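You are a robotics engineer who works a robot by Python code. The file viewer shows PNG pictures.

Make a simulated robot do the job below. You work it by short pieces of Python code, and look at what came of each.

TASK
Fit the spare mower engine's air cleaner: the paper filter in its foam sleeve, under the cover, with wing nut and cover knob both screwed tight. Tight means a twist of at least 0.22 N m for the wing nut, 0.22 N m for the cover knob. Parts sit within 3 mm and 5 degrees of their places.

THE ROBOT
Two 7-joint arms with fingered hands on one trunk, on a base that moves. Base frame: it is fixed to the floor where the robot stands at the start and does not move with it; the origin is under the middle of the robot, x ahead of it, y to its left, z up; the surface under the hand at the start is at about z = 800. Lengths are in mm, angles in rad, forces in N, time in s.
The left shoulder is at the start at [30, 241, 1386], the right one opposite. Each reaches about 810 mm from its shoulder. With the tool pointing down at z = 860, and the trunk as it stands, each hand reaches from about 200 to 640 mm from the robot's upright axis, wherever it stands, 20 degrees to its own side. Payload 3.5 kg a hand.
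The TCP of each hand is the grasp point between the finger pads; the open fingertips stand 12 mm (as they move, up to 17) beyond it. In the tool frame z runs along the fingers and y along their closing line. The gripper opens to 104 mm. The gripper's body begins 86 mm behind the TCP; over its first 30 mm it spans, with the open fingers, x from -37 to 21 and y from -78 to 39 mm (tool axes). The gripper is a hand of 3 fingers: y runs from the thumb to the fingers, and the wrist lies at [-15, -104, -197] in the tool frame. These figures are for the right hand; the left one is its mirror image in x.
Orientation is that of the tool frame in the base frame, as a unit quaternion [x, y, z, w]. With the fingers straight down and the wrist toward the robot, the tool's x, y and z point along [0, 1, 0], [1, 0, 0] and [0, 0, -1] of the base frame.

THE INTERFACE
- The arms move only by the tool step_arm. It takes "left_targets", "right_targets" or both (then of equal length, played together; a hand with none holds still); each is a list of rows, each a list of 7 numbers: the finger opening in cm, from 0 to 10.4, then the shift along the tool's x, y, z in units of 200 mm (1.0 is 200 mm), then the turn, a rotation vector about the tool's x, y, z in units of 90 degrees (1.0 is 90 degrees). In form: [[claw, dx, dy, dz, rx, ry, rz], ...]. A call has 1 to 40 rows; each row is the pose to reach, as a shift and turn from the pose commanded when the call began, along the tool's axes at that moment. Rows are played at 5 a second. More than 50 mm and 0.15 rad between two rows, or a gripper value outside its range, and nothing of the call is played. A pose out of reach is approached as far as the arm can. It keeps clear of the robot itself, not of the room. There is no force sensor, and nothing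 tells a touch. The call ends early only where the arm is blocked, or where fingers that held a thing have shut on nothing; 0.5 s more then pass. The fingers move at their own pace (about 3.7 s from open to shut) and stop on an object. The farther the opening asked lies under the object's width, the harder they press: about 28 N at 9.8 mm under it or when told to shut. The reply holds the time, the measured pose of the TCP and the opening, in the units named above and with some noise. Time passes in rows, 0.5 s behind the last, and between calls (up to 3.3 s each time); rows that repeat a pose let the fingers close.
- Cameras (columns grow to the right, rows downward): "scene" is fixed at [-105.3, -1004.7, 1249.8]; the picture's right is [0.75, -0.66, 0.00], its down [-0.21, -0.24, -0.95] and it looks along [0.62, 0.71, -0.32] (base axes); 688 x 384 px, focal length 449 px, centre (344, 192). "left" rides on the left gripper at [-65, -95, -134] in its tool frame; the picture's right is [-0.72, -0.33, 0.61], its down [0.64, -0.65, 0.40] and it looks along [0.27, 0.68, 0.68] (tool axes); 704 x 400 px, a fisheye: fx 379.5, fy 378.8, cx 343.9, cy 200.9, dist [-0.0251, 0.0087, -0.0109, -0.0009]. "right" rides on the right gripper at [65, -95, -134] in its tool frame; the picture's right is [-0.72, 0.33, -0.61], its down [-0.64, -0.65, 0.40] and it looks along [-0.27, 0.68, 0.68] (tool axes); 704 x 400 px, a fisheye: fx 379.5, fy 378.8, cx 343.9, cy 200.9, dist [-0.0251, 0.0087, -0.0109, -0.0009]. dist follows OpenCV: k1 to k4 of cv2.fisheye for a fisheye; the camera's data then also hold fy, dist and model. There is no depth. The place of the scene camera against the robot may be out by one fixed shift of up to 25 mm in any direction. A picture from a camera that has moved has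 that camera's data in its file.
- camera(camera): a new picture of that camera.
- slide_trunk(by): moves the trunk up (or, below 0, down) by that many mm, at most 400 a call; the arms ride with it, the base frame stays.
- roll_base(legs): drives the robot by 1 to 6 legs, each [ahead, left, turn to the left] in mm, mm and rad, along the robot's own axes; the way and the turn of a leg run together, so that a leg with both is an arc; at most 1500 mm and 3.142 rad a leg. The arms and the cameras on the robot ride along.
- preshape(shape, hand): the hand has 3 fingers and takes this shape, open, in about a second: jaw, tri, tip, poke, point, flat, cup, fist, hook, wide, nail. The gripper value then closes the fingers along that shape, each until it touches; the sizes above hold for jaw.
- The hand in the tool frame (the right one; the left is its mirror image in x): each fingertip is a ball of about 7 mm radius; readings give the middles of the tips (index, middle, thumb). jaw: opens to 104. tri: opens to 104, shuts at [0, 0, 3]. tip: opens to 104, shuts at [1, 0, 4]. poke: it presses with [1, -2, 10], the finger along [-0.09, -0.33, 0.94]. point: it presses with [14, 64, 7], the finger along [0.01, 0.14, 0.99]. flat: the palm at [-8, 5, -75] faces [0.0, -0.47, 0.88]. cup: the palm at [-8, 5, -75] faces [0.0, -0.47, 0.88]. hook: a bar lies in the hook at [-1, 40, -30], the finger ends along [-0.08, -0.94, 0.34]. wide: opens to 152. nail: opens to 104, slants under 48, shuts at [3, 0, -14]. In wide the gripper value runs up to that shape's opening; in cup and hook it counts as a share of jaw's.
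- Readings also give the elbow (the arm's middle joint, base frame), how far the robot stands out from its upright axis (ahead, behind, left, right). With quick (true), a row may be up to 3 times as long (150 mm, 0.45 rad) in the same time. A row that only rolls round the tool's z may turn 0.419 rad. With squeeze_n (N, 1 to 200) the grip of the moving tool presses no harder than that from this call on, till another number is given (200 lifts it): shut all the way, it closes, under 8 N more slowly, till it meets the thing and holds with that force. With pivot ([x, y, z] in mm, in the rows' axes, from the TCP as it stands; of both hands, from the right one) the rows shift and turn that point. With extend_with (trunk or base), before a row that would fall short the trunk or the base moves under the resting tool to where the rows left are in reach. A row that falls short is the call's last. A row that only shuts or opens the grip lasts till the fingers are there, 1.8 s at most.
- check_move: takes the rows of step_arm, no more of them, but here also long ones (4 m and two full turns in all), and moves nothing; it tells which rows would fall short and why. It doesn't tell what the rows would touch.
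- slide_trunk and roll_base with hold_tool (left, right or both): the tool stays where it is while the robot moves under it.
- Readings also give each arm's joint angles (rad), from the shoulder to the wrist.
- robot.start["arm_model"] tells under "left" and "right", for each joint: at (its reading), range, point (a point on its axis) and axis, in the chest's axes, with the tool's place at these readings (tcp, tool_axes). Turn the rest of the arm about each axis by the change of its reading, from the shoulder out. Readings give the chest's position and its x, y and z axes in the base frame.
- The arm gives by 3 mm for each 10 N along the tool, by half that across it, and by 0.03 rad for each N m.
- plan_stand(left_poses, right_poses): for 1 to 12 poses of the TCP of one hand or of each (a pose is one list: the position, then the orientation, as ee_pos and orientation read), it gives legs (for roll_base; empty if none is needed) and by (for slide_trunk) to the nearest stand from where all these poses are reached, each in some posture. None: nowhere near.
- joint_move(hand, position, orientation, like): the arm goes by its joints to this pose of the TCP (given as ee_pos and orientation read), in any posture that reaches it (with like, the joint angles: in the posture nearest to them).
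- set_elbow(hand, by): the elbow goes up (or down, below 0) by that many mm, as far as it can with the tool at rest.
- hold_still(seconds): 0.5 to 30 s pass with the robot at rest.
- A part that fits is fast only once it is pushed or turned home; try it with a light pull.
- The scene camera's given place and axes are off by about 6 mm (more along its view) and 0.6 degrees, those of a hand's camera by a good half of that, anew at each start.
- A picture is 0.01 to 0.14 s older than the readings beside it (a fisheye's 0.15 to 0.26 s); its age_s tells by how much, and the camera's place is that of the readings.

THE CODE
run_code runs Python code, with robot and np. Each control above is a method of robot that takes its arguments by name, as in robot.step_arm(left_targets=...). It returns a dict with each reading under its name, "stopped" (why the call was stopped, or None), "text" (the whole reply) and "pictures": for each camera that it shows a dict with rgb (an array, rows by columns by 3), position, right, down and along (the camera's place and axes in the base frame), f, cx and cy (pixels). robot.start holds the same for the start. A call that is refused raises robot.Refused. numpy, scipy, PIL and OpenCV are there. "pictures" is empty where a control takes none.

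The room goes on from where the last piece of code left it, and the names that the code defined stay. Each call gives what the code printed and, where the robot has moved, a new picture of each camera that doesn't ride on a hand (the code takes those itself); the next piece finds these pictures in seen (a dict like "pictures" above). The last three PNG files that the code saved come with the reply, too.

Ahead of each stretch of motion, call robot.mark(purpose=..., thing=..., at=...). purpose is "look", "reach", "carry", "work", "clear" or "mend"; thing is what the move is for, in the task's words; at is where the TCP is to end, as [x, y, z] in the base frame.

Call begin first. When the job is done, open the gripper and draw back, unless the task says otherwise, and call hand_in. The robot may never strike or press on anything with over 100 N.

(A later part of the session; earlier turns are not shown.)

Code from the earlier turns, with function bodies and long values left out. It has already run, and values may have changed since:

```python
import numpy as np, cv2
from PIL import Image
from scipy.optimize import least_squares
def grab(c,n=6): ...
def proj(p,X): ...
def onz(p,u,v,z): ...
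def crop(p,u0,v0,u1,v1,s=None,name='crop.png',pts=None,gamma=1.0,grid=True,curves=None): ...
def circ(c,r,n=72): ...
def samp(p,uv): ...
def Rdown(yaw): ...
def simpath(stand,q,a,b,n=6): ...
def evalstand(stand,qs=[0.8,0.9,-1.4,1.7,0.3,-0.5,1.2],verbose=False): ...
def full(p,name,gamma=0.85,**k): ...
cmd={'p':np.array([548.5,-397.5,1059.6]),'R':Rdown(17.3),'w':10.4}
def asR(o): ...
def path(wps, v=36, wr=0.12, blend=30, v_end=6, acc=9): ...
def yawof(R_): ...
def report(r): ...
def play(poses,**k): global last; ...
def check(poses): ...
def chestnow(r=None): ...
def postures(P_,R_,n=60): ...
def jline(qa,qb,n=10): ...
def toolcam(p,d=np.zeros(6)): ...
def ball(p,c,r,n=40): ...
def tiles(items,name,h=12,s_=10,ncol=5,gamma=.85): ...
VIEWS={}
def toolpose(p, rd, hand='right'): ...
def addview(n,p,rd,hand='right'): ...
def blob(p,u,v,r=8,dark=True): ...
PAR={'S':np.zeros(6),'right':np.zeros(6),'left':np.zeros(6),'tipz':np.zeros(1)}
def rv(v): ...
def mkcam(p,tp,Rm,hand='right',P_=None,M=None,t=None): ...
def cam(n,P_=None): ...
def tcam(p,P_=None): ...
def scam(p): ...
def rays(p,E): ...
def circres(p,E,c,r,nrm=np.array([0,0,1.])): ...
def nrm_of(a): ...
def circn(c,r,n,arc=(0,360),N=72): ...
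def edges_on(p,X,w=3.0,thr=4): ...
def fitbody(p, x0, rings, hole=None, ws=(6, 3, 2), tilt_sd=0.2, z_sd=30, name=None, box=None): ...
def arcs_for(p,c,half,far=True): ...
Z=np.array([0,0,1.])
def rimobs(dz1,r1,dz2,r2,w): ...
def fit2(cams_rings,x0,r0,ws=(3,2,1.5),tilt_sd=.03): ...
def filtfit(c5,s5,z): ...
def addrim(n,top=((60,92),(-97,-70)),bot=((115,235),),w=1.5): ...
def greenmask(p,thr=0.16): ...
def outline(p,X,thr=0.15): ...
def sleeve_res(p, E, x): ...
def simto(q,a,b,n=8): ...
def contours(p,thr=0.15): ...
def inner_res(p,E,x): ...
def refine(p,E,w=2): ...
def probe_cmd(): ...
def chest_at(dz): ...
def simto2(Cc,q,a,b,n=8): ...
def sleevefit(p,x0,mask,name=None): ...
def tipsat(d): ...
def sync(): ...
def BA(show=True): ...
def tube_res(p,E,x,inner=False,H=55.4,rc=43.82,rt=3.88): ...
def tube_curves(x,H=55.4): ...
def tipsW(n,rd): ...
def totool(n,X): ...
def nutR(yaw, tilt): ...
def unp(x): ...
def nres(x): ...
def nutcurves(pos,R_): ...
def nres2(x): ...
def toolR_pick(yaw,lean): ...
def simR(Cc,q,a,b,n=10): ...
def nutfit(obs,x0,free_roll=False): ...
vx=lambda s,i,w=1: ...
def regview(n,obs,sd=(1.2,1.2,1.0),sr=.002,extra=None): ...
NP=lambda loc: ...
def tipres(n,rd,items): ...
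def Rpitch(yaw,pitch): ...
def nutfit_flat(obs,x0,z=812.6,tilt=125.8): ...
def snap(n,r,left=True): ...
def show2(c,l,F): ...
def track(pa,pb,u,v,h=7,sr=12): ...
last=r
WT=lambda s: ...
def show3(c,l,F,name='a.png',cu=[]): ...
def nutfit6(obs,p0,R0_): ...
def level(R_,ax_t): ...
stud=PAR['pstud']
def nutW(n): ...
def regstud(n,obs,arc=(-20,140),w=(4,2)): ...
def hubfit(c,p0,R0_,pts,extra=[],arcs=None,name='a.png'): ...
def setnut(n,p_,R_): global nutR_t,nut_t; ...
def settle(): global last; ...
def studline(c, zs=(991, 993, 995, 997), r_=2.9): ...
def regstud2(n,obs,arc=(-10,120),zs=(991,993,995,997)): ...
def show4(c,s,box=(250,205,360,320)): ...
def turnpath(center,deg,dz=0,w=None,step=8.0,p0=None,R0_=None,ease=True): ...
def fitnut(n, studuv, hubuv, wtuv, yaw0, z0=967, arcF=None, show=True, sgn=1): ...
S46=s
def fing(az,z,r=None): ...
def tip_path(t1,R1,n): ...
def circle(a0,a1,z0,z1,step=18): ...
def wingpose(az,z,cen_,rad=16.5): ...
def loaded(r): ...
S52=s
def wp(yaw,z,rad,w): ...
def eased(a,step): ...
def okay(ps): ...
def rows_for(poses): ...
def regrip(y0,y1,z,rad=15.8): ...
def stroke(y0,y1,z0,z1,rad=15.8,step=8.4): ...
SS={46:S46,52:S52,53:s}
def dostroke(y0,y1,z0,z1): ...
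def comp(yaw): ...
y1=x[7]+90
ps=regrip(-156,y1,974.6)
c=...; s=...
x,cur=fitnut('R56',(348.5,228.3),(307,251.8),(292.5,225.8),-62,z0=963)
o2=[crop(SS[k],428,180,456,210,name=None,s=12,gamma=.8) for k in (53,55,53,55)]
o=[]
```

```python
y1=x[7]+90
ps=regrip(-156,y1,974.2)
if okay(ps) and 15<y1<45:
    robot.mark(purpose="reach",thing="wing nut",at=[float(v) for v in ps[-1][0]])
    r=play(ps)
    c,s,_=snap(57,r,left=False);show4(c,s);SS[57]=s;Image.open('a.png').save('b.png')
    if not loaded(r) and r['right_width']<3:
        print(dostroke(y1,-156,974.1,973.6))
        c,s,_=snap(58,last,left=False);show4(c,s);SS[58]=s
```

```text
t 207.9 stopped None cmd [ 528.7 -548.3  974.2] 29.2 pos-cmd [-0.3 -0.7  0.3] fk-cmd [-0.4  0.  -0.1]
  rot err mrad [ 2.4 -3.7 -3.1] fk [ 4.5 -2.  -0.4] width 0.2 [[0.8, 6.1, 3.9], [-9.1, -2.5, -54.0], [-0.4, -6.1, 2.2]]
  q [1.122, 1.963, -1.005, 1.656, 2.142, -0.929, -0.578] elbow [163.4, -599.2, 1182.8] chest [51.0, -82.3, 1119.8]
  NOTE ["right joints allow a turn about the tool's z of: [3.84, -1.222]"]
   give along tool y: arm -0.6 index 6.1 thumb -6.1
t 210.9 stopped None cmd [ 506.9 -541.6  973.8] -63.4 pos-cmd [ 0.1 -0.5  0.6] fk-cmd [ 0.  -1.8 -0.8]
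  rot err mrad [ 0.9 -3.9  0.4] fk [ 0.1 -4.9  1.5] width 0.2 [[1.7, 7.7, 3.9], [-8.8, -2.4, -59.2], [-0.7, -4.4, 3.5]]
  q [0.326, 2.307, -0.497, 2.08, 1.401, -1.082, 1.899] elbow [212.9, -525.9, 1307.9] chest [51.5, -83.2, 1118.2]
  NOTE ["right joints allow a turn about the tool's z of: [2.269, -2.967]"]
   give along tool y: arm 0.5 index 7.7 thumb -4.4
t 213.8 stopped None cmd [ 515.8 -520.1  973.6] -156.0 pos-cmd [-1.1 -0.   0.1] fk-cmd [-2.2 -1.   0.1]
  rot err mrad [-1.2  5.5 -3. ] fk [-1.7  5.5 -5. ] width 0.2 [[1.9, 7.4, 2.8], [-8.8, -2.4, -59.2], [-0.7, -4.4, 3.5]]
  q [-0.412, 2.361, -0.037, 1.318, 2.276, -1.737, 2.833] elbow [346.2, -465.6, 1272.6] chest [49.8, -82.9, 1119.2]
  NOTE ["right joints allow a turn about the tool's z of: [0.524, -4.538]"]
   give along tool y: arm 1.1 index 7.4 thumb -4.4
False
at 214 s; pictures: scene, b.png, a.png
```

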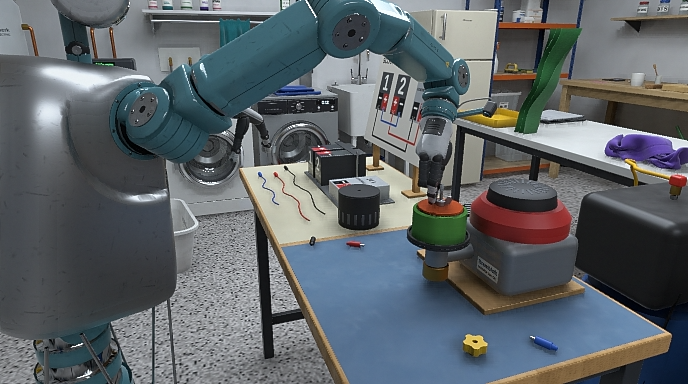

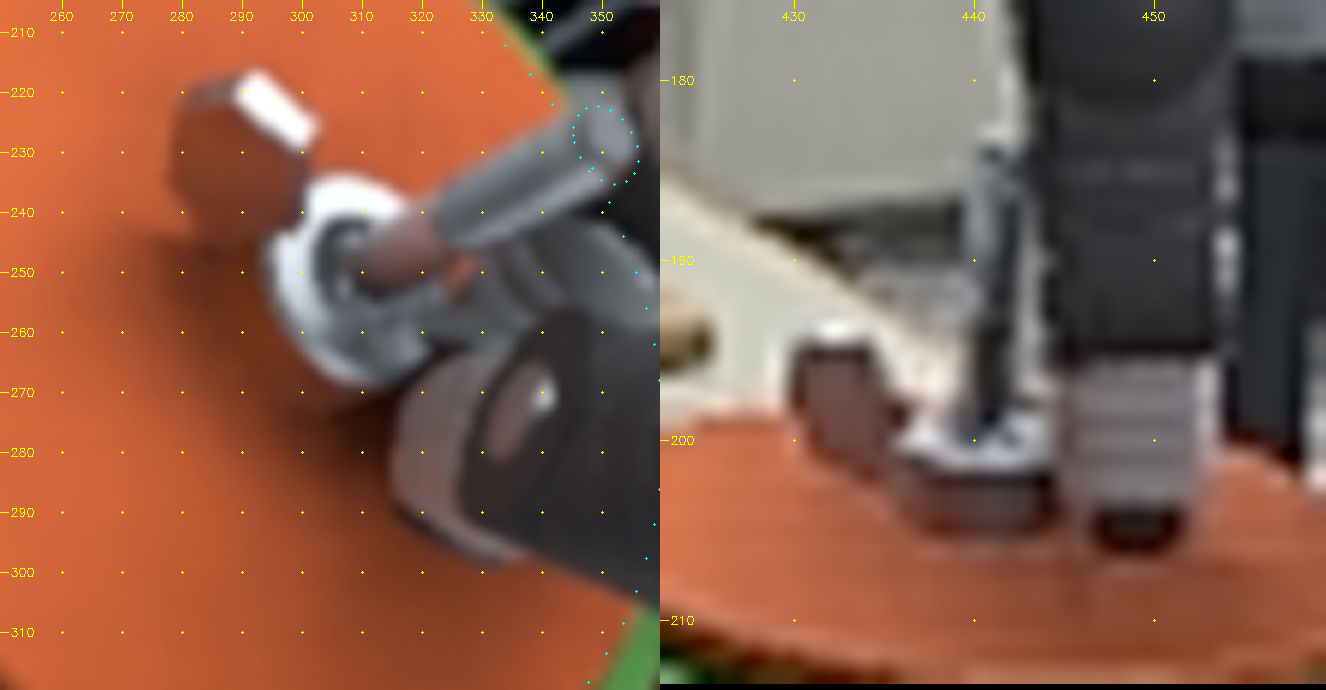

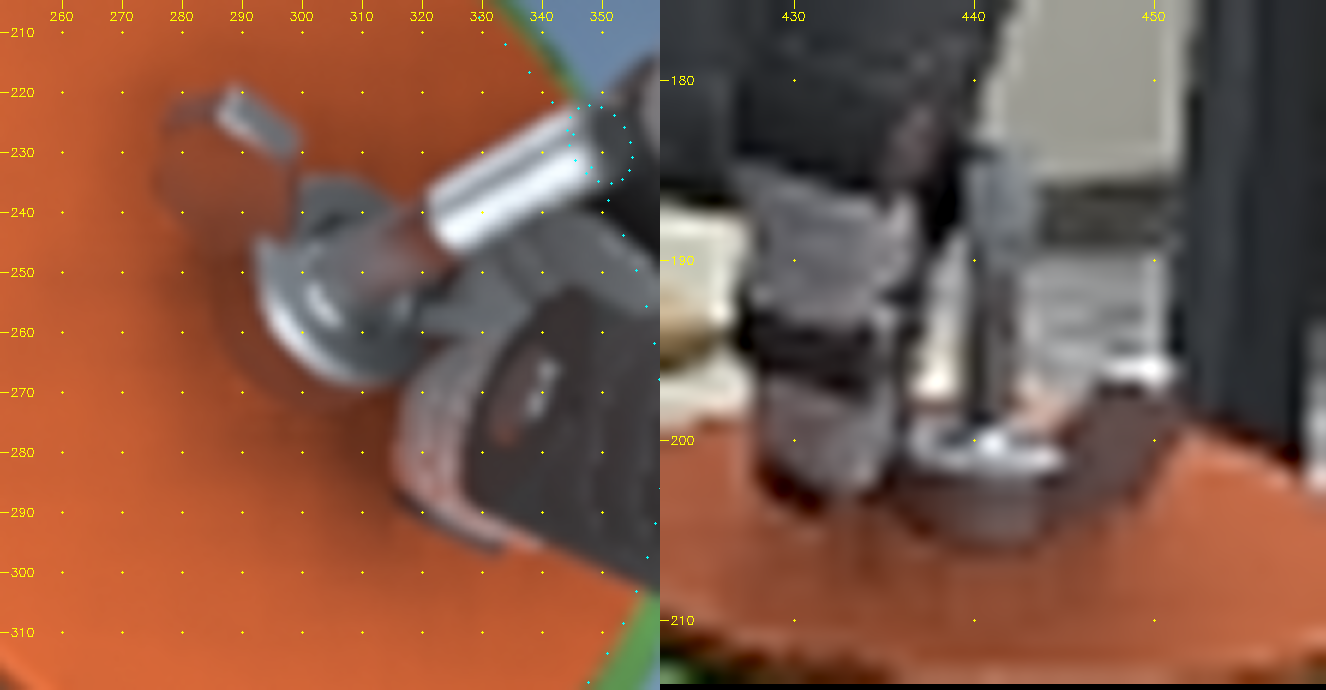

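```python
x,cur=fitnut('R58',(350,228),(307,251.5),(292.6,225.5),-62,z0=962.5)
y1=x[7]+90
ps=regrip(-156,y1,973.8)
if okay(ps) and 15<y1<45:
    robot.mark(purpose="reach",thing="wing nut",at=[float(v) for v in ps[-1][0]])
    r=play(ps)
    c,s,_=snap(59,r,left=False);show4(c,s);SS[59]=s;Image.open('a.png').save('b.png')
    if not loaded(r) and r['right_width']<3:
        print(dostroke(y1,-156,973.7,973.3))
        c,s,_=snap(60,last,left=False);show4(c,s);SS[60]=s
```

```text
R58 corr [ 0.06  0.6  -1.42] [  3.1 -11.4  -0. ] nut base z 962.5 gap 0.8 yaw -59.8 cost 13.15
t 222.1 stopped None cmd [ 528.9 -548.2  973.8] 30.2 pos-cmd [-1.1  0.3  1.5] fk-cmd [-1.9 -0.7  0.9]
  rot err mrad [2.7 0.7 4.5] fk [2.4 0.1 5.3] width 0.2 [[0.8, 7.1, 3.9], [-8.0, -3.1, -48.8], [1.3, -6.3, 2.8]]
  q [1.126, 1.955, -1.0, 1.642, 2.15, -0.951, -0.606] elbow [166.6, -601.8, 1180.2] chest [49.9, -82.6, 1119.3]
  NOTE ["right joints allow a turn about the tool's z of: [3.84, -1.222]"]
   give along tool y: arm -0.9 index 7.1 thumb -6.3
t 225.1 stopped None cmd [ 506.9 -541.7  973.5] -62.9 pos-cmd [ 0.1 -1.2  0.7] fk-cmd [ 1.3 -0.4  1. ]
  rot err mrad [-0.5 -6.3  3.8] fk [-1.3 -6.4  5.9] width 0.3 [[1.7, 5.5, 4.4], [-8.8, -2.8, -58.5], [0.2, -5.5, 1.1]]
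  q [0.328, 2.306, -0.499, 2.08, 1.395, -1.075, 1.89] elbow [211.0, -527.5, 1308.0] chest [51.7, -81.9, 1119.3]
  NOTE ["right joints allow a turn about the tool's z of: [2.269, -2.967]"]
   give along tool y: arm 1.1 index 5.5 thumb -5.5
t 228.1 stopped None cmd [ 515.8 -520.1  973.3] -156.0 pos-cmd [-3.2 -3.7  1. ] fk-cmd [-3.1 -3.4  0.2]
  rot err mrad [-6.2  8.8 -1.3] fk [-5.   6.9 -1.6] width 0.2 [[1.7, 5.5, 4.4], [-7.6, -2.1, -59.4], [-0.6, -4.6, 1.2]]
  q [-0.407, 2.354, -0.038, 1.325, 2.264, -1.737, 2.834] elbow [342.4, -466.4, 1271.0] chest [50.6, -82.8, 1119.8]
  NOTE ["right joints allow a turn about the tool's z of: [0.524, -4.538]"]
   give along tool y: arm 4.5 index 5.5 thumb -4.6
True
at 228 s; pictures: scene, b.png, a.png
```

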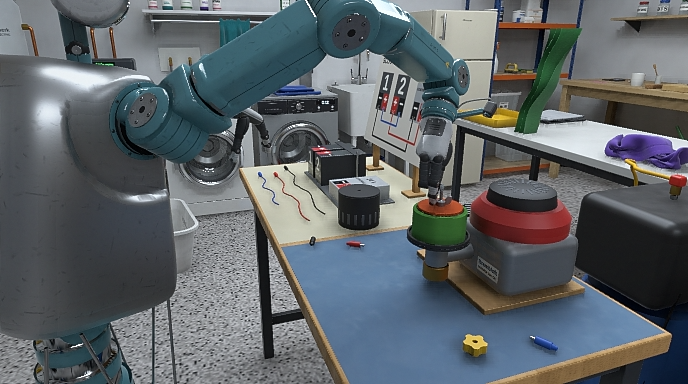

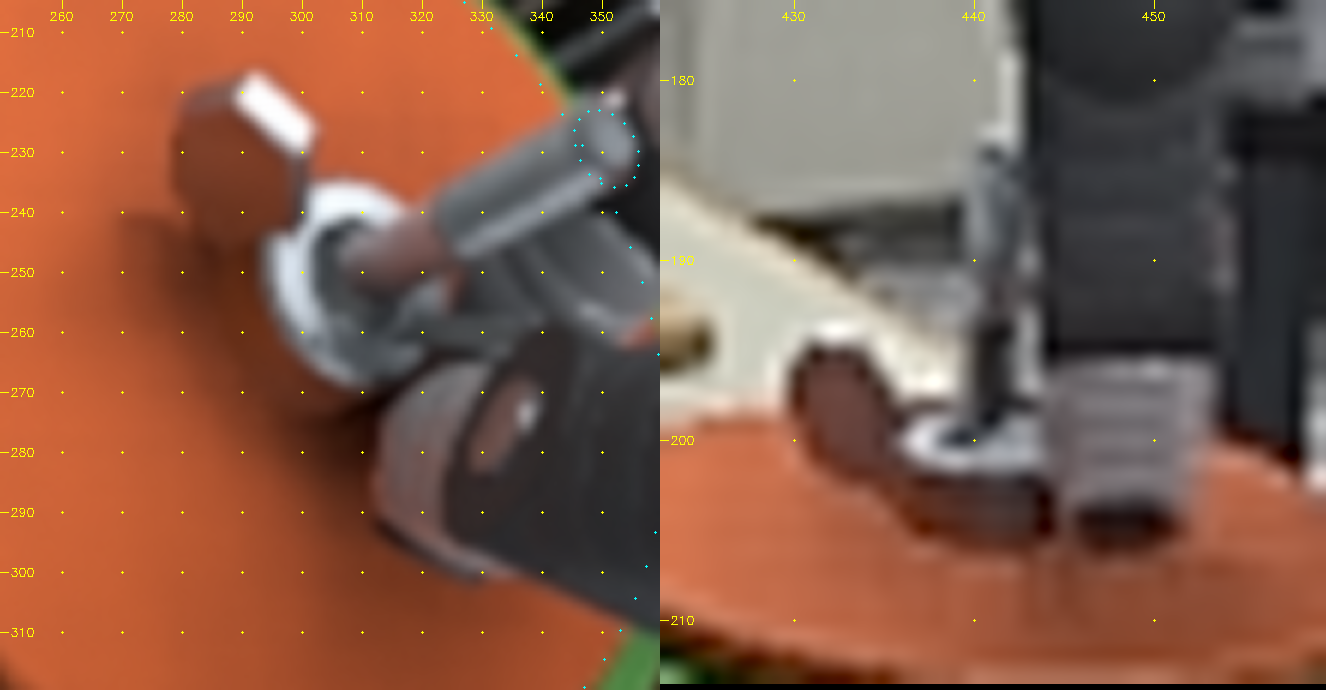

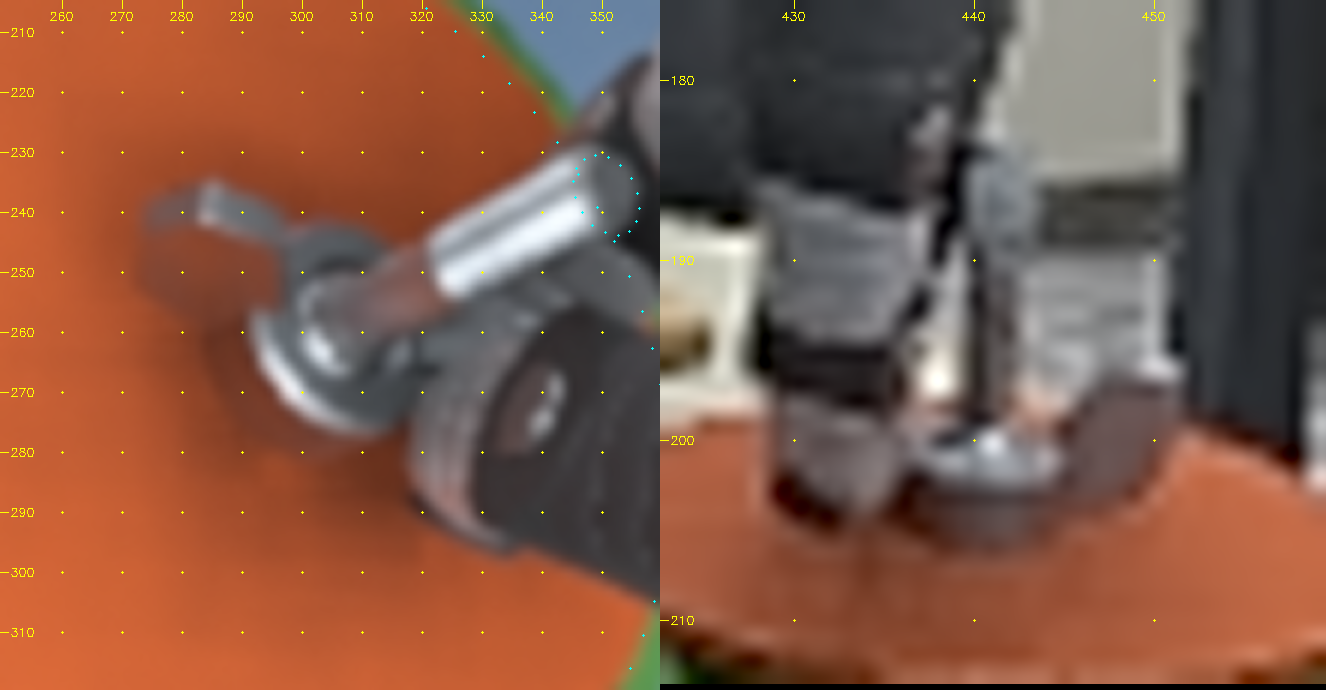

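```python
x,cur=fitnut('R60',(350.5,235.5),(306,259.5),(289.8,240.3),-45,z0=962)
ps=stroke(-156,-171,973.3,973.3,step=4)
if okay(ps):
    robot.mark(purpose="work",thing="wing nut",at=[float(v) for v in ps[-1][0]])
    r=play(ps);loaded(r)
    r=settle();loaded(r)
    c,s,_=snap(61,last,left=False);show4(c,s);SS[61]=s
```

```text
R60 corr [-0.53  0.82 -1.95] [ 3.8 -8.4 -0. ] nut base z 961.72 gap 0.02 yaw -47.4 cost 12.95
t 229.5 stopped None cmd [ 519.9 -518.9  973.3] -171.0 pos-cmd [-5.6 -5.1  1. ] fk-cmd [-4.6 -3.9  1. ]
  rot err mrad [-8.  12.1  7.1] fk [-8.3 11.2  7.2] width 0.2 [[1.1, 6.7, 3.7], [-7.6, -2.1, -59.4], [-0.5, -4.7, 1.2]]
  q [-0.485, 2.346, -0.026, 1.178, 2.4, -1.81, 2.969] elbow [354.6, -466.6, 1256.9] chest [50.5, -82.8, 1119.8]
  NOTE ["right joints allow a turn about the tool's z of: [0.349, -4.887]"]
   give along tool y: arm 6.4 index 6.7 thumb -4.7
t 230.0 stopped None cmd [ 519.9 -518.9  973.3] -171.0 pos-cmd [-5.7 -5.1  1. ] fk-cmd [-4.6 -3.9  1.1]
  rot err mrad [-8.  12.1  7.1] fk [-8.3 11.1  7.2] width 0.2 [[1.1, 6.7, 3.7], [-7.6, -2.1, -59.4], [-0.5, -4.7, 1.2]]
  q [-0.485, 2.346, -0.026, 1.178, 2.4, -1.81, 2.969] elbow [354.6, -466.6, 1256.9] chest [50.5, -82.8, 1119.8]
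   give along tool y: arm 6.5 index 6.7 thumb -4.7
at 230 s; pictures: scene, a.png
```

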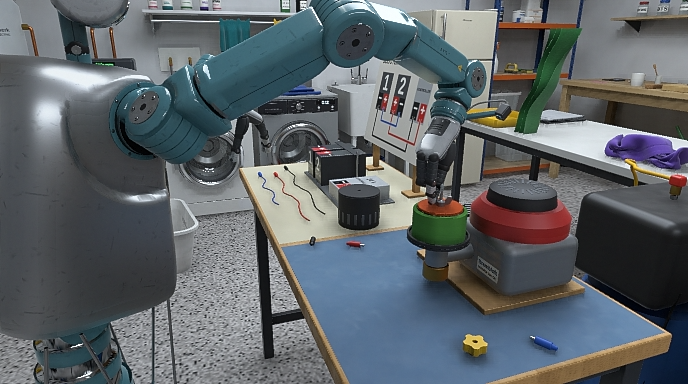

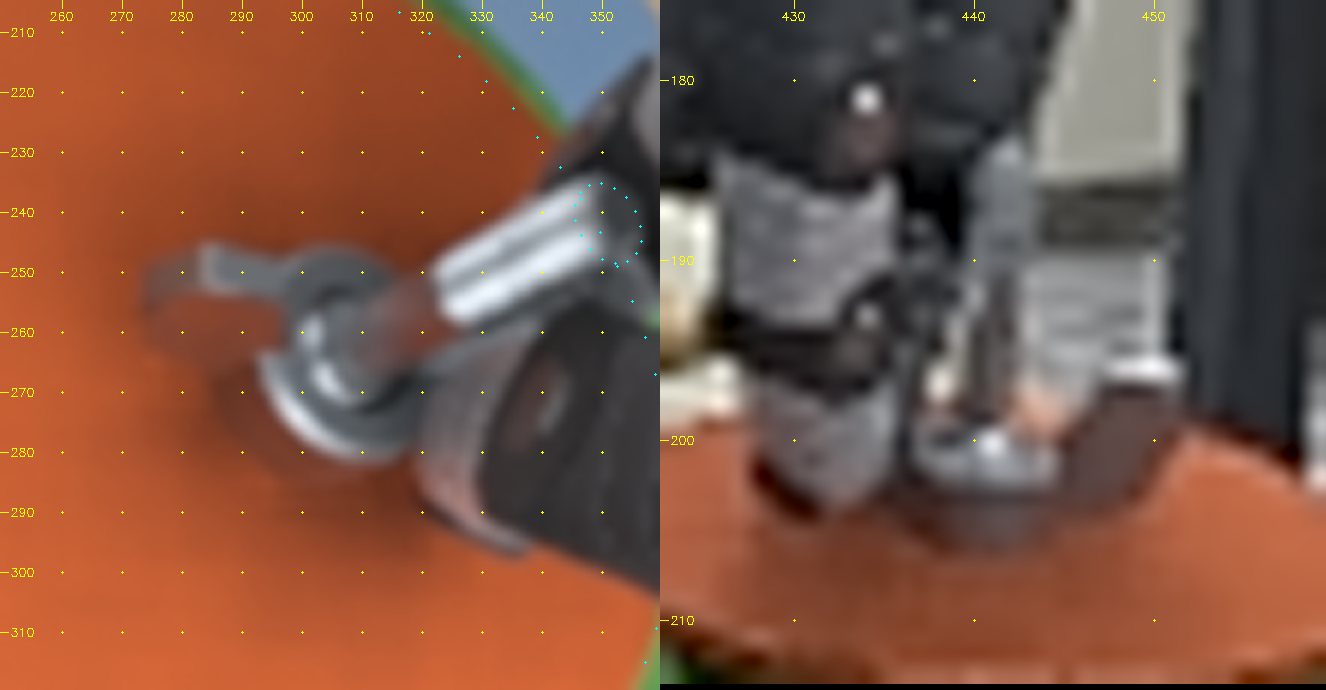

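```python
x,cur=fitnut('R61',(351,240),(307,264),(290,250.5),-48,z0=962)
nutaz=x[7]
o=[crop(cam('R61'),265,212,360,292,name=None,gamma=.8,s=7,curves=k) for k in (None,cur)]
Image.fromarray(np.hstack(o)).save('a.png')
Ll=grab('left',8);addview('L61',Ll,last,'left');PAR['vL61']=PAR['vL11'].copy()
cv0=np.array([617,-215,888.])
o=[]
for p_ in [cam('R43'),cam('R44'),cam('R49'),cam('R50'),cam('R51'),s,cam('L61')]:
    u,v=proj(p_,cv0-[0,0,40])[0];print(u,v)
for p_,hw in [(cam('R43'),65),(cam('R49'),65),(cam('R51'),65),(s,33)]:
    u,v=proj(p_,cv0-[0,0,40])[0];u=int(np.clip(u,hw,680-hw));v=int(np.clip(v,hw,384-hw))
    im=crop(p_,u-hw,v-hw,u+hw,v+hw,name=None,gamma=.6,s=5 if hw>40 else 10,curves=[proj(p_,k) for k in [circ(cv0,52,40),circ(cv0-[0,0,87],52,40),circ(cv0,4,8)]]);o.append(im[:650,:650])
Image.fromarray(np.vstack([np.hstack(o[:2]),np.hstack(o[2:])])).save('b.png')
full(cam('L61'),'c.png')
```

```text
R61 corr [ 0.52  0.88 -1.04] [ 2.  -7.4  0. ] nut base z 961.83 gap 0.13 yaw -51.3 cost 10.0
360.5867067028922 154.49747223434434
46.96301997037443 22.802201916693292
370.76067549414006 137.64754213110325
393.07264233543947 133.06373942673798
258.57713206806545 23.92325130960083
358.3168560304503 204.3746935588349
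602.3384675598093 32.63509851337162
at 230 s; pictures: a.png, b.png, c.png
```

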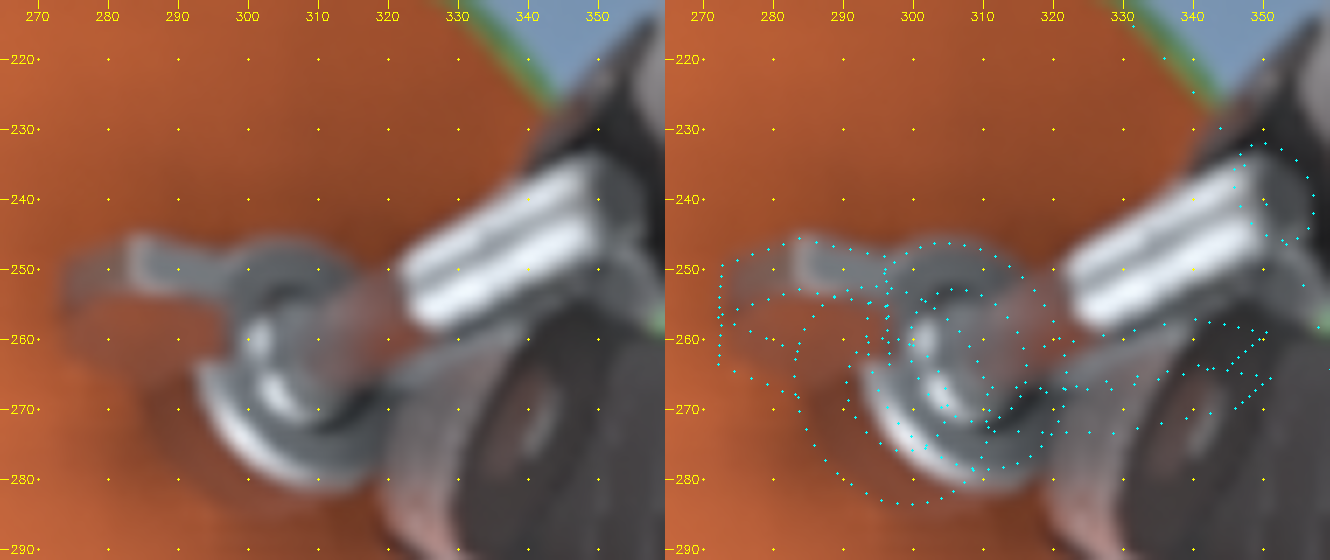

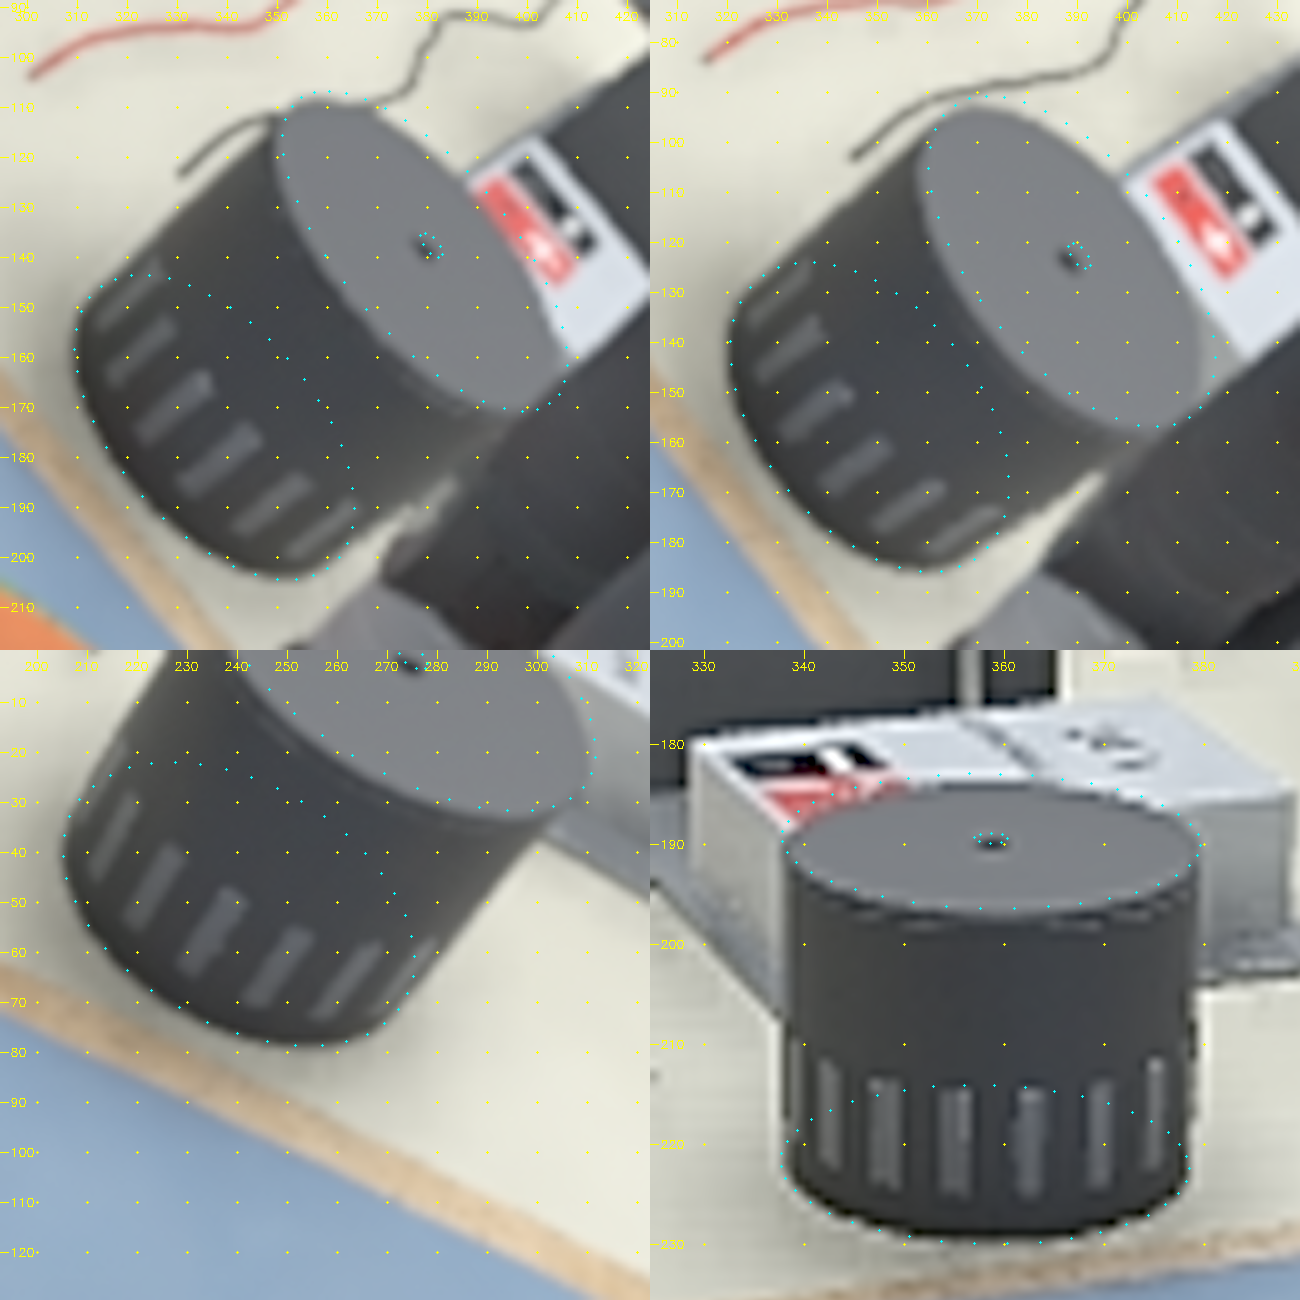

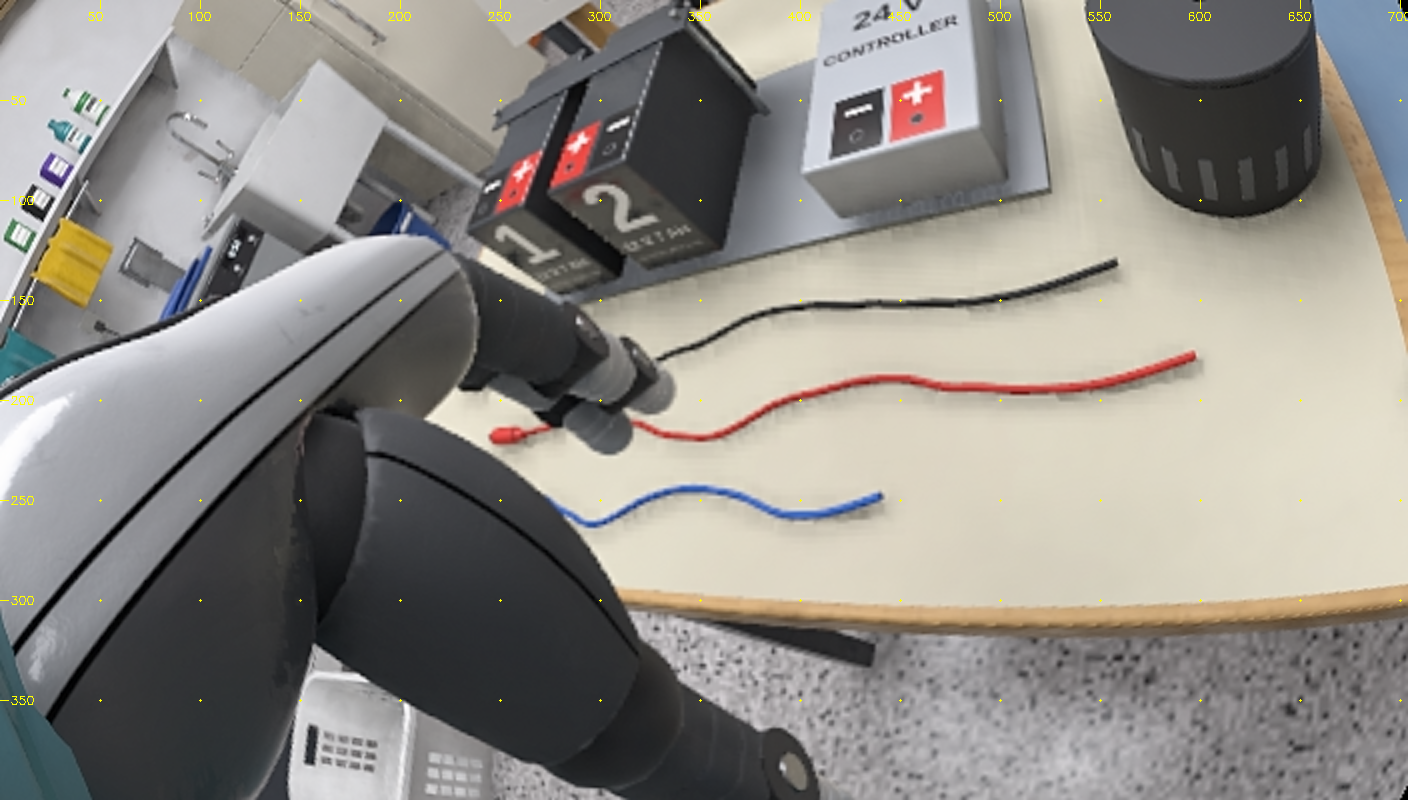

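```python
def azof(c,X): return np.degrees(np.arctan2(*(c['position']-X)[1::-1]))
views=[cam('R43'),cam('R49'),cam('R44'),s,cam('L61')]
xc=np.array([616.5,-215.5,887,51,51.5])
for w in (3,2):
    Es=[]
    for p_ in views:
        a=azof(p_,xc[:3])
        Es.append((p_,1,edges_on(p_,circn(xc[:3],xc[3],Z,(a-170,a+170) ,60),w)))
        Es.append((p_,0,edges_on(p_,circn(np.r_[xc[:2],800.8],xc[4],Z,(a-65,a+65),30),w)))
    def res(x): return np.concatenate([circres(p_,E,x[:3] if t else np.r_[x[:2],800.8],x[3] if t else x[4]) for p_,t,E in Es if len(E)])
    so=least_squares(res,xc,loss='soft_l1',f_scale=.5);xc=so.x;print(xc.round(2),np.abs(so.fun).mean())
print('box corners',[onz(cam('L61'),u,v,z).round(0) for u,v,z in [(503,90,803),(421,108,803),(525,94,802),(487,62,840),(403,88,840)]])
```

```text
[ 615.33 -218.41  887.1    51.31   50.54] 0.449390660908808
[ 615.25 -218.54  887.03   51.14   50.49] 0.36685398893400534
box corners [array([ 655., -104.,  803.]), array([692., -13., 803.]), array([ 637., -122.,  802.]), array([ 663., -104.,  840.]), array([694., -12., 840.])]
at 230 s; pictures: none, as the robot has not moved
```

```python
CV=xc[:3].copy();ycv=0
p0=cmd['p'].copy();R0_=cmd['R'].copy()
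gcv=CV+[0,0,-17]-Rdown(ycv)@[-1.25,0.7,0]
hov=gcv+[0,0,88]
ps=[(p0,R0_,3.2)]+path([(p0+[-3,-2,62],Rdown(-169),10.4),(hov+[-15,-60,60],Rdown(ycv-25),10.4),(hov,Rdown(ycv),10.4)],v=36,wr=.143,blend=16)
print(len(ps));check(ps)
top=np.r_[stud[:2],1100]
more=[(gcv,Rdown(ycv),10.4)]+[(gcv+[0,0,z],Rdown(ycv),10.4) for z in (60,120,180)]+[((gcv+[0,0,230])*(1-t)+top*t,Rdown(ycv),10.4) for t in (.25,.5,.75,1)]+[(top-[0,0,z],Rdown(ycv),10.4) for z in (60,130)]
check(ps[::2]+[ps[-1]]+more)
q=np.array(last['right_joint angles']);Cc=chestnow();a=(cmd['p'],cmd['R'])
for b in ps[3::4]+[ps[-1]]+more:
    q,e=simR(Cc,q,a,b,4);a=b;print(b[0].round(),round(yawof(b[1])),q.round(2),e)
```

```text
27
every row is in reach
right fingertips at the last pose, as now bent (base frame): [[621.0, -216.0, 954.0], [612.0, -226.0, 1017.0], [610.0, -219.0, 956.0]]
every row is in reach
right fingertips at the last pose, as now bent (base frame): [[529.0, -534.0, 966.0], [520.0, -544.0, 1029.0], [518.0, -537.0, 968.0]]
[ 517. -520. 1027.] -169 [-0.4   2.41 -0.08  1.13  2.44 -1.9   2.89] 0.0
[ 534. -470. 1032.] -139 [-0.34  2.5   0.05  1.38  2.24 -1.78  2.67] 0.0
[ 552. -417. 1028.] -107 [-0.31  2.51  0.23  1.62  1.99 -1.66  2.47] 0.0
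[ 570. -363. 1024.] -76 [-0.31  2.46  0.4   1.8   1.74 -1.55  2.23] 0.0
[ 589. -310. 1020.] -44 [-0.33  2.39  0.53  1.91  1.53 -1.38  1.91] 0.0
[ 607. -247.  988.] -13 [-0.47  2.33  0.63  1.95  1.36 -1.11  1.57] 0.0
[ 615. -217.  958.] 0 [-0.59  2.34  0.67  1.92  1.28 -0.96  1.45] 0.0
[ 615. -217.  870.] 0 [-0.81  2.35  0.65  1.92  1.01 -0.89  1.67] 0.0
[ 615. -217.  930.] 0 [-0.66  2.33  0.68  1.93  1.19 -0.95  1.51] 0.0
[ 615. -217.  990.] 0 [-0.55  2.31  0.74  1.9   1.36 -1.03  1.36] 0.0
[ 615. -217. 1050.] 0 [-0.47  2.32  0.81  1.83  1.5  -1.13  1.22] 0.0
[ 591. -297. 1100.] 0 [-0.26  2.09  0.79  1.87  1.56 -1.29  0.99] 0.0
[ 568. -376. 1100.] 0 [-0.08  1.82  0.74  1.92  1.5  -1.44  0.79] 0.0
[ 545. -456. 1100.] 0 [ 0.09  1.56  0.78  1.89  1.4  -1.66  0.54] 0.0
[ 522. -535. 1100.] 0 [ 0.14  1.39  0.94  1.77  1.29 -1.84  0.25] 0.0
[ 522. -535. 1040.] 0 [ 0.03  1.22  0.98  1.88  1.2  -1.78  0.22] 0.0
[ 522. -535.  970.] 0 [-0.09  1.07  0.97  1.95  1.11 -1.66  0.18] 0.0
at 230 s; pictures: scene
```

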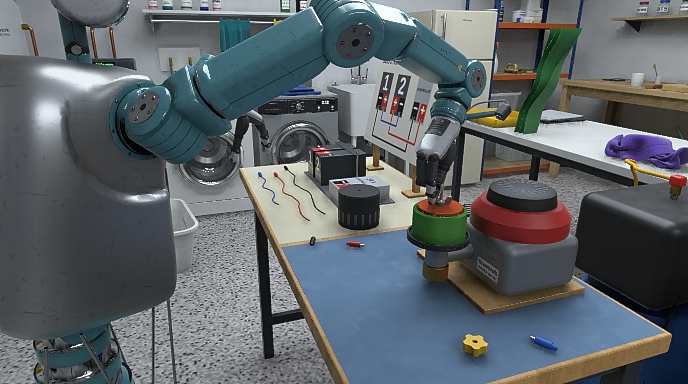

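```python
robot.mark(purpose="reach",thing="cover",at=[float(v) for v in gcv])
r=play(ps,squeeze_n=200)
if not r['stopped'] and np.linalg.norm(np.array(r['right_ee_pos'])-cmd['p'])<6:
    r=robot.preshape(shape='wide',hand='right');last=r;report(r);cmd['w']=15.2
    r=settle()
    c,s,l=snap(62,r,left=True)
    full(c,'b.png');_=crop(s,300,110,480,260,name='a.png',s=7,gamma=.8)
```

```text
t 237.3 stopped None cmd [ 614.5 -217.3  958. ] 0.0 pos-cmd [-1.5 -1.3  0.9] fk-cmd [-0.  -1.   0.9]
  rot err mrad [ 4.2 -1.4 -2.8] fk [ 2.4 -2.6 -3.5] width 98.0 [[0.0, 57.6, 2.2], [-9.6, -4.1, -46.8], [0.1, -59.2, 0.5]]
  q [-0.559, 2.346, 0.635, 1.932, 1.283, -0.941, 1.464] elbow [364.0, -449.9, 1262.1] chest [51.3, -81.6, 1120.0]
  NOTE ["right joints allow a turn about the tool's z of: [1.222, -2.269]"]
t 238.2 stopped None cmd [ 614.5 -217.3  958. ] 0.0 pos-cmd [-1.4 -1.4  0.9] fk-cmd [ 0.1 -1.   0.9]
  rot err mrad [ 4.2 -1.4 -2.8] fk [ 2.4 -2.6 -3.5] width 149.7 [[5.7, 81.5, -12.8], [-11.5, 79.9, -11.5], [-1.6, -83.6, -13.8]]
  q [-0.559, 2.346, 0.635, 1.932, 1.283, -0.941, 1.464] elbow [364.0, -449.9, 1262.1] chest [51.4, -81.6, 1120.0]
t 238.7 stopped None cmd [ 614.5 -217.3  958. ] 0.0 pos-cmd [-1.4 -1.4  0.9] fk-cmd [ 0.1 -1.   0.9]
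  rot err mrad [ 4.2 -1.4 -2.8] fk [ 2.4 -2.6 -3.5] width 151.8 [[5.3, 82.0, -15.0], [-10.1, 83.1, -12.9], [-0.4, -84.0, -14.8]]
  q [-0.559, 2.346, 0.635, 1.932, 1.283, -0.941, 1.464] elbow [364.0, -449.9, 1262.1] chest [51.4, -81.6, 1120.0]
at 239 s; pictures: scene, b.png, a.png
```

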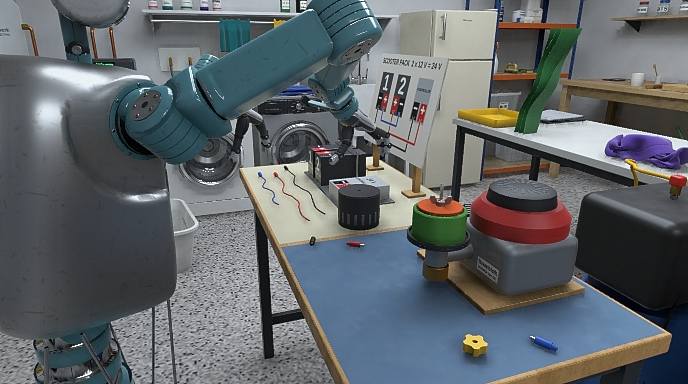

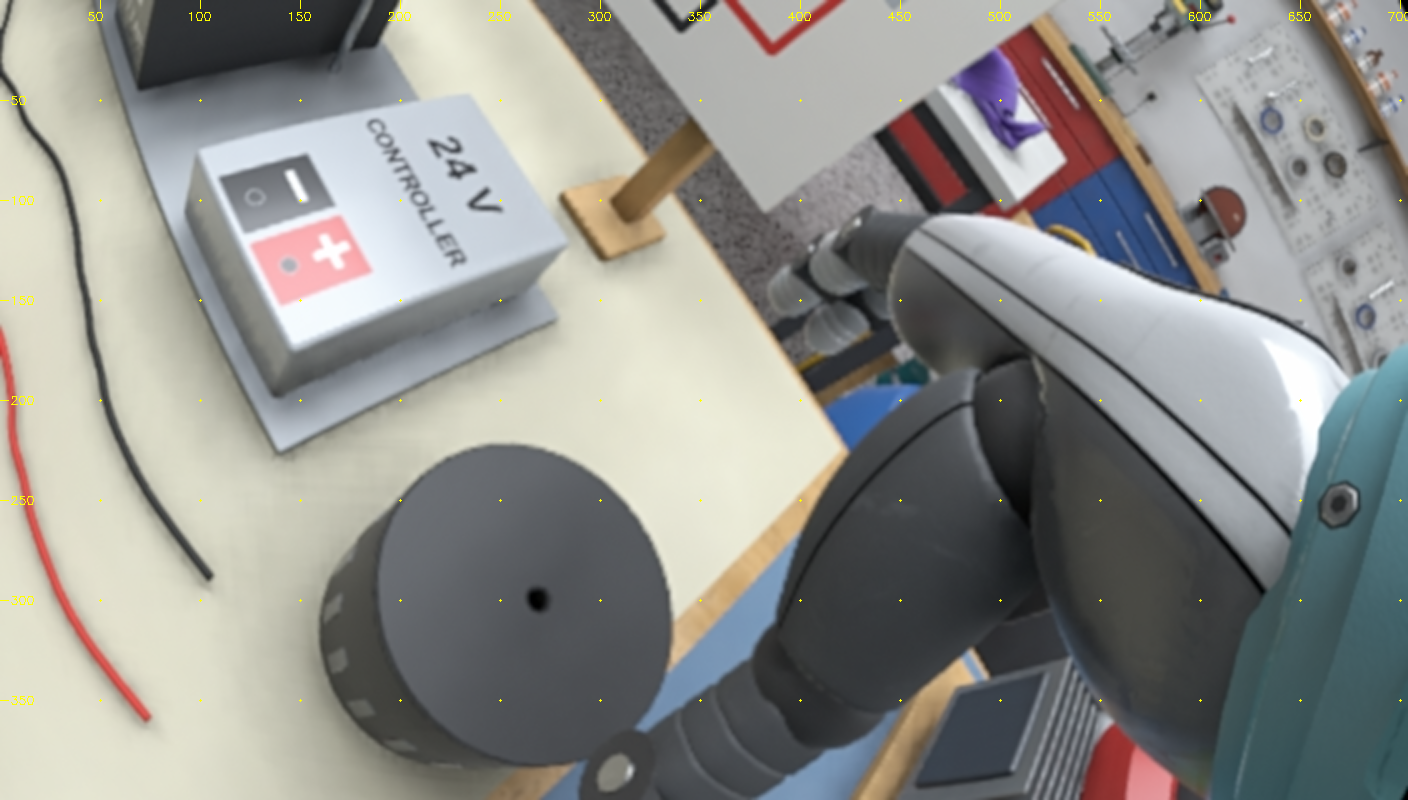

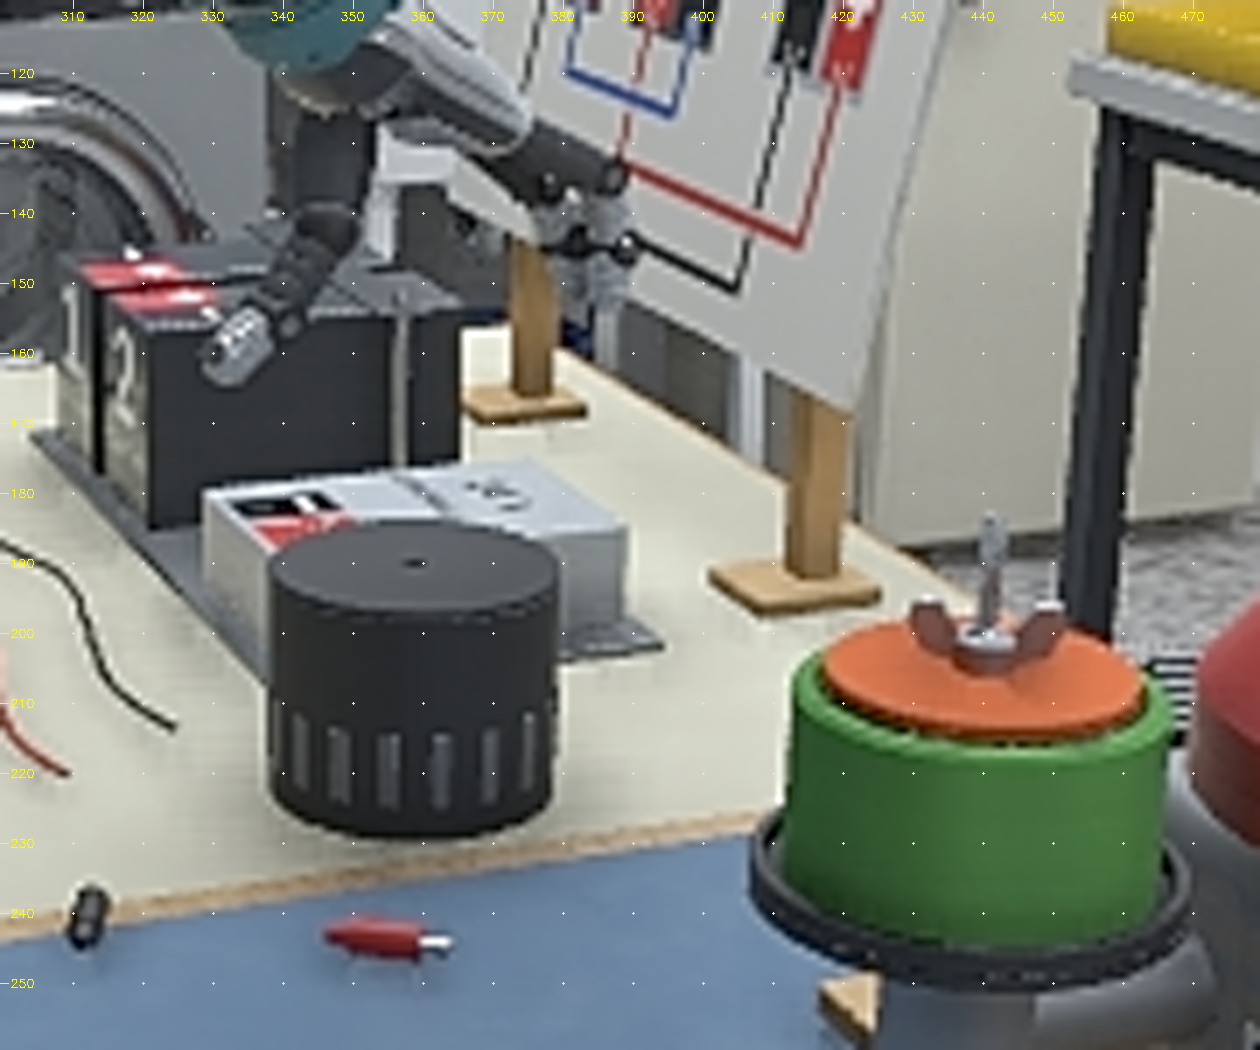

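```python
c=cam('R62');h=blob(c,269,299,r=10);print(h,onz(c,*h,887))
xx=fitbody(c,np.r_[CV,0,0],[(0,51.1,(-150,170))],hole=h,tilt_sd=.002,z_sd=1,name='a.png')
print('in tool',totool('R62',xx[:3]).round(1))
off=VIEWS['R62']['tp']-cmd['p'];print('off',off)
tgt=0.7*xx[:2]+0.3*CV[:2]-off[:2]*0.7
gcv=np.r_[tgt,873]-Rdown(0)@[-1.25,1.0,0];print(gcv)
if np.linalg.norm(gcv[:2]-cmd['p'][:2])<5:
    ps=path([(gcv,Rdown(0),12.6)],v=20,v_end=4,acc=5)
    robot.mark(purpose="reach",thing="cover",at=[float(v) for v in gcv])
    r=play(ps)
    c,s,l=snap(63,r,left=True)
    full(c,'b.png');_=crop(s,320,150,410,235,name='a.png',s=10,gamma=.7)
```

```text
(np.float64(268.5583464400573), np.float64(299.3414477648145)) [ 615.20823049 -219.48587116  887.        ]
fit [ 613.89 -218.58  890.01] tilt deg [ 0.04 -0.03] med res 0.28 [75]
in tool [-0.1  0.6 69. ]
off [-1.38262342 -1.41056137  0.96256241]
[ 614.26623258 -216.33150867  873.        ]
t 240.6 stopped None cmd [ 614.3 -216.3  873. ] 0.0 pos-cmd [ 1.4 -1.1 -0.2] fk-cmd [-0.2 -0.3 -0.6]
  rot err mrad [ 4.2 -1.4 -2.8] fk [ 2.8 -2.2 -4.5] width 126.1 [[5.7, 69.3, -4.3], [-10.6, 69.4, -2.0], [-0.4, -69.7, -4.1]]
  q [-0.771, 2.374, 0.602, 1.929, 1.012, -0.862, 1.7] elbow [391.9, -432.7, 1222.1] chest [51.3, -81.7, 1120.0]
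  NOTE ["right joints allow a turn about the tool's z of: [1.047, -0.524]"]
at 241 s; pictures: scene, b.png, a.png
```

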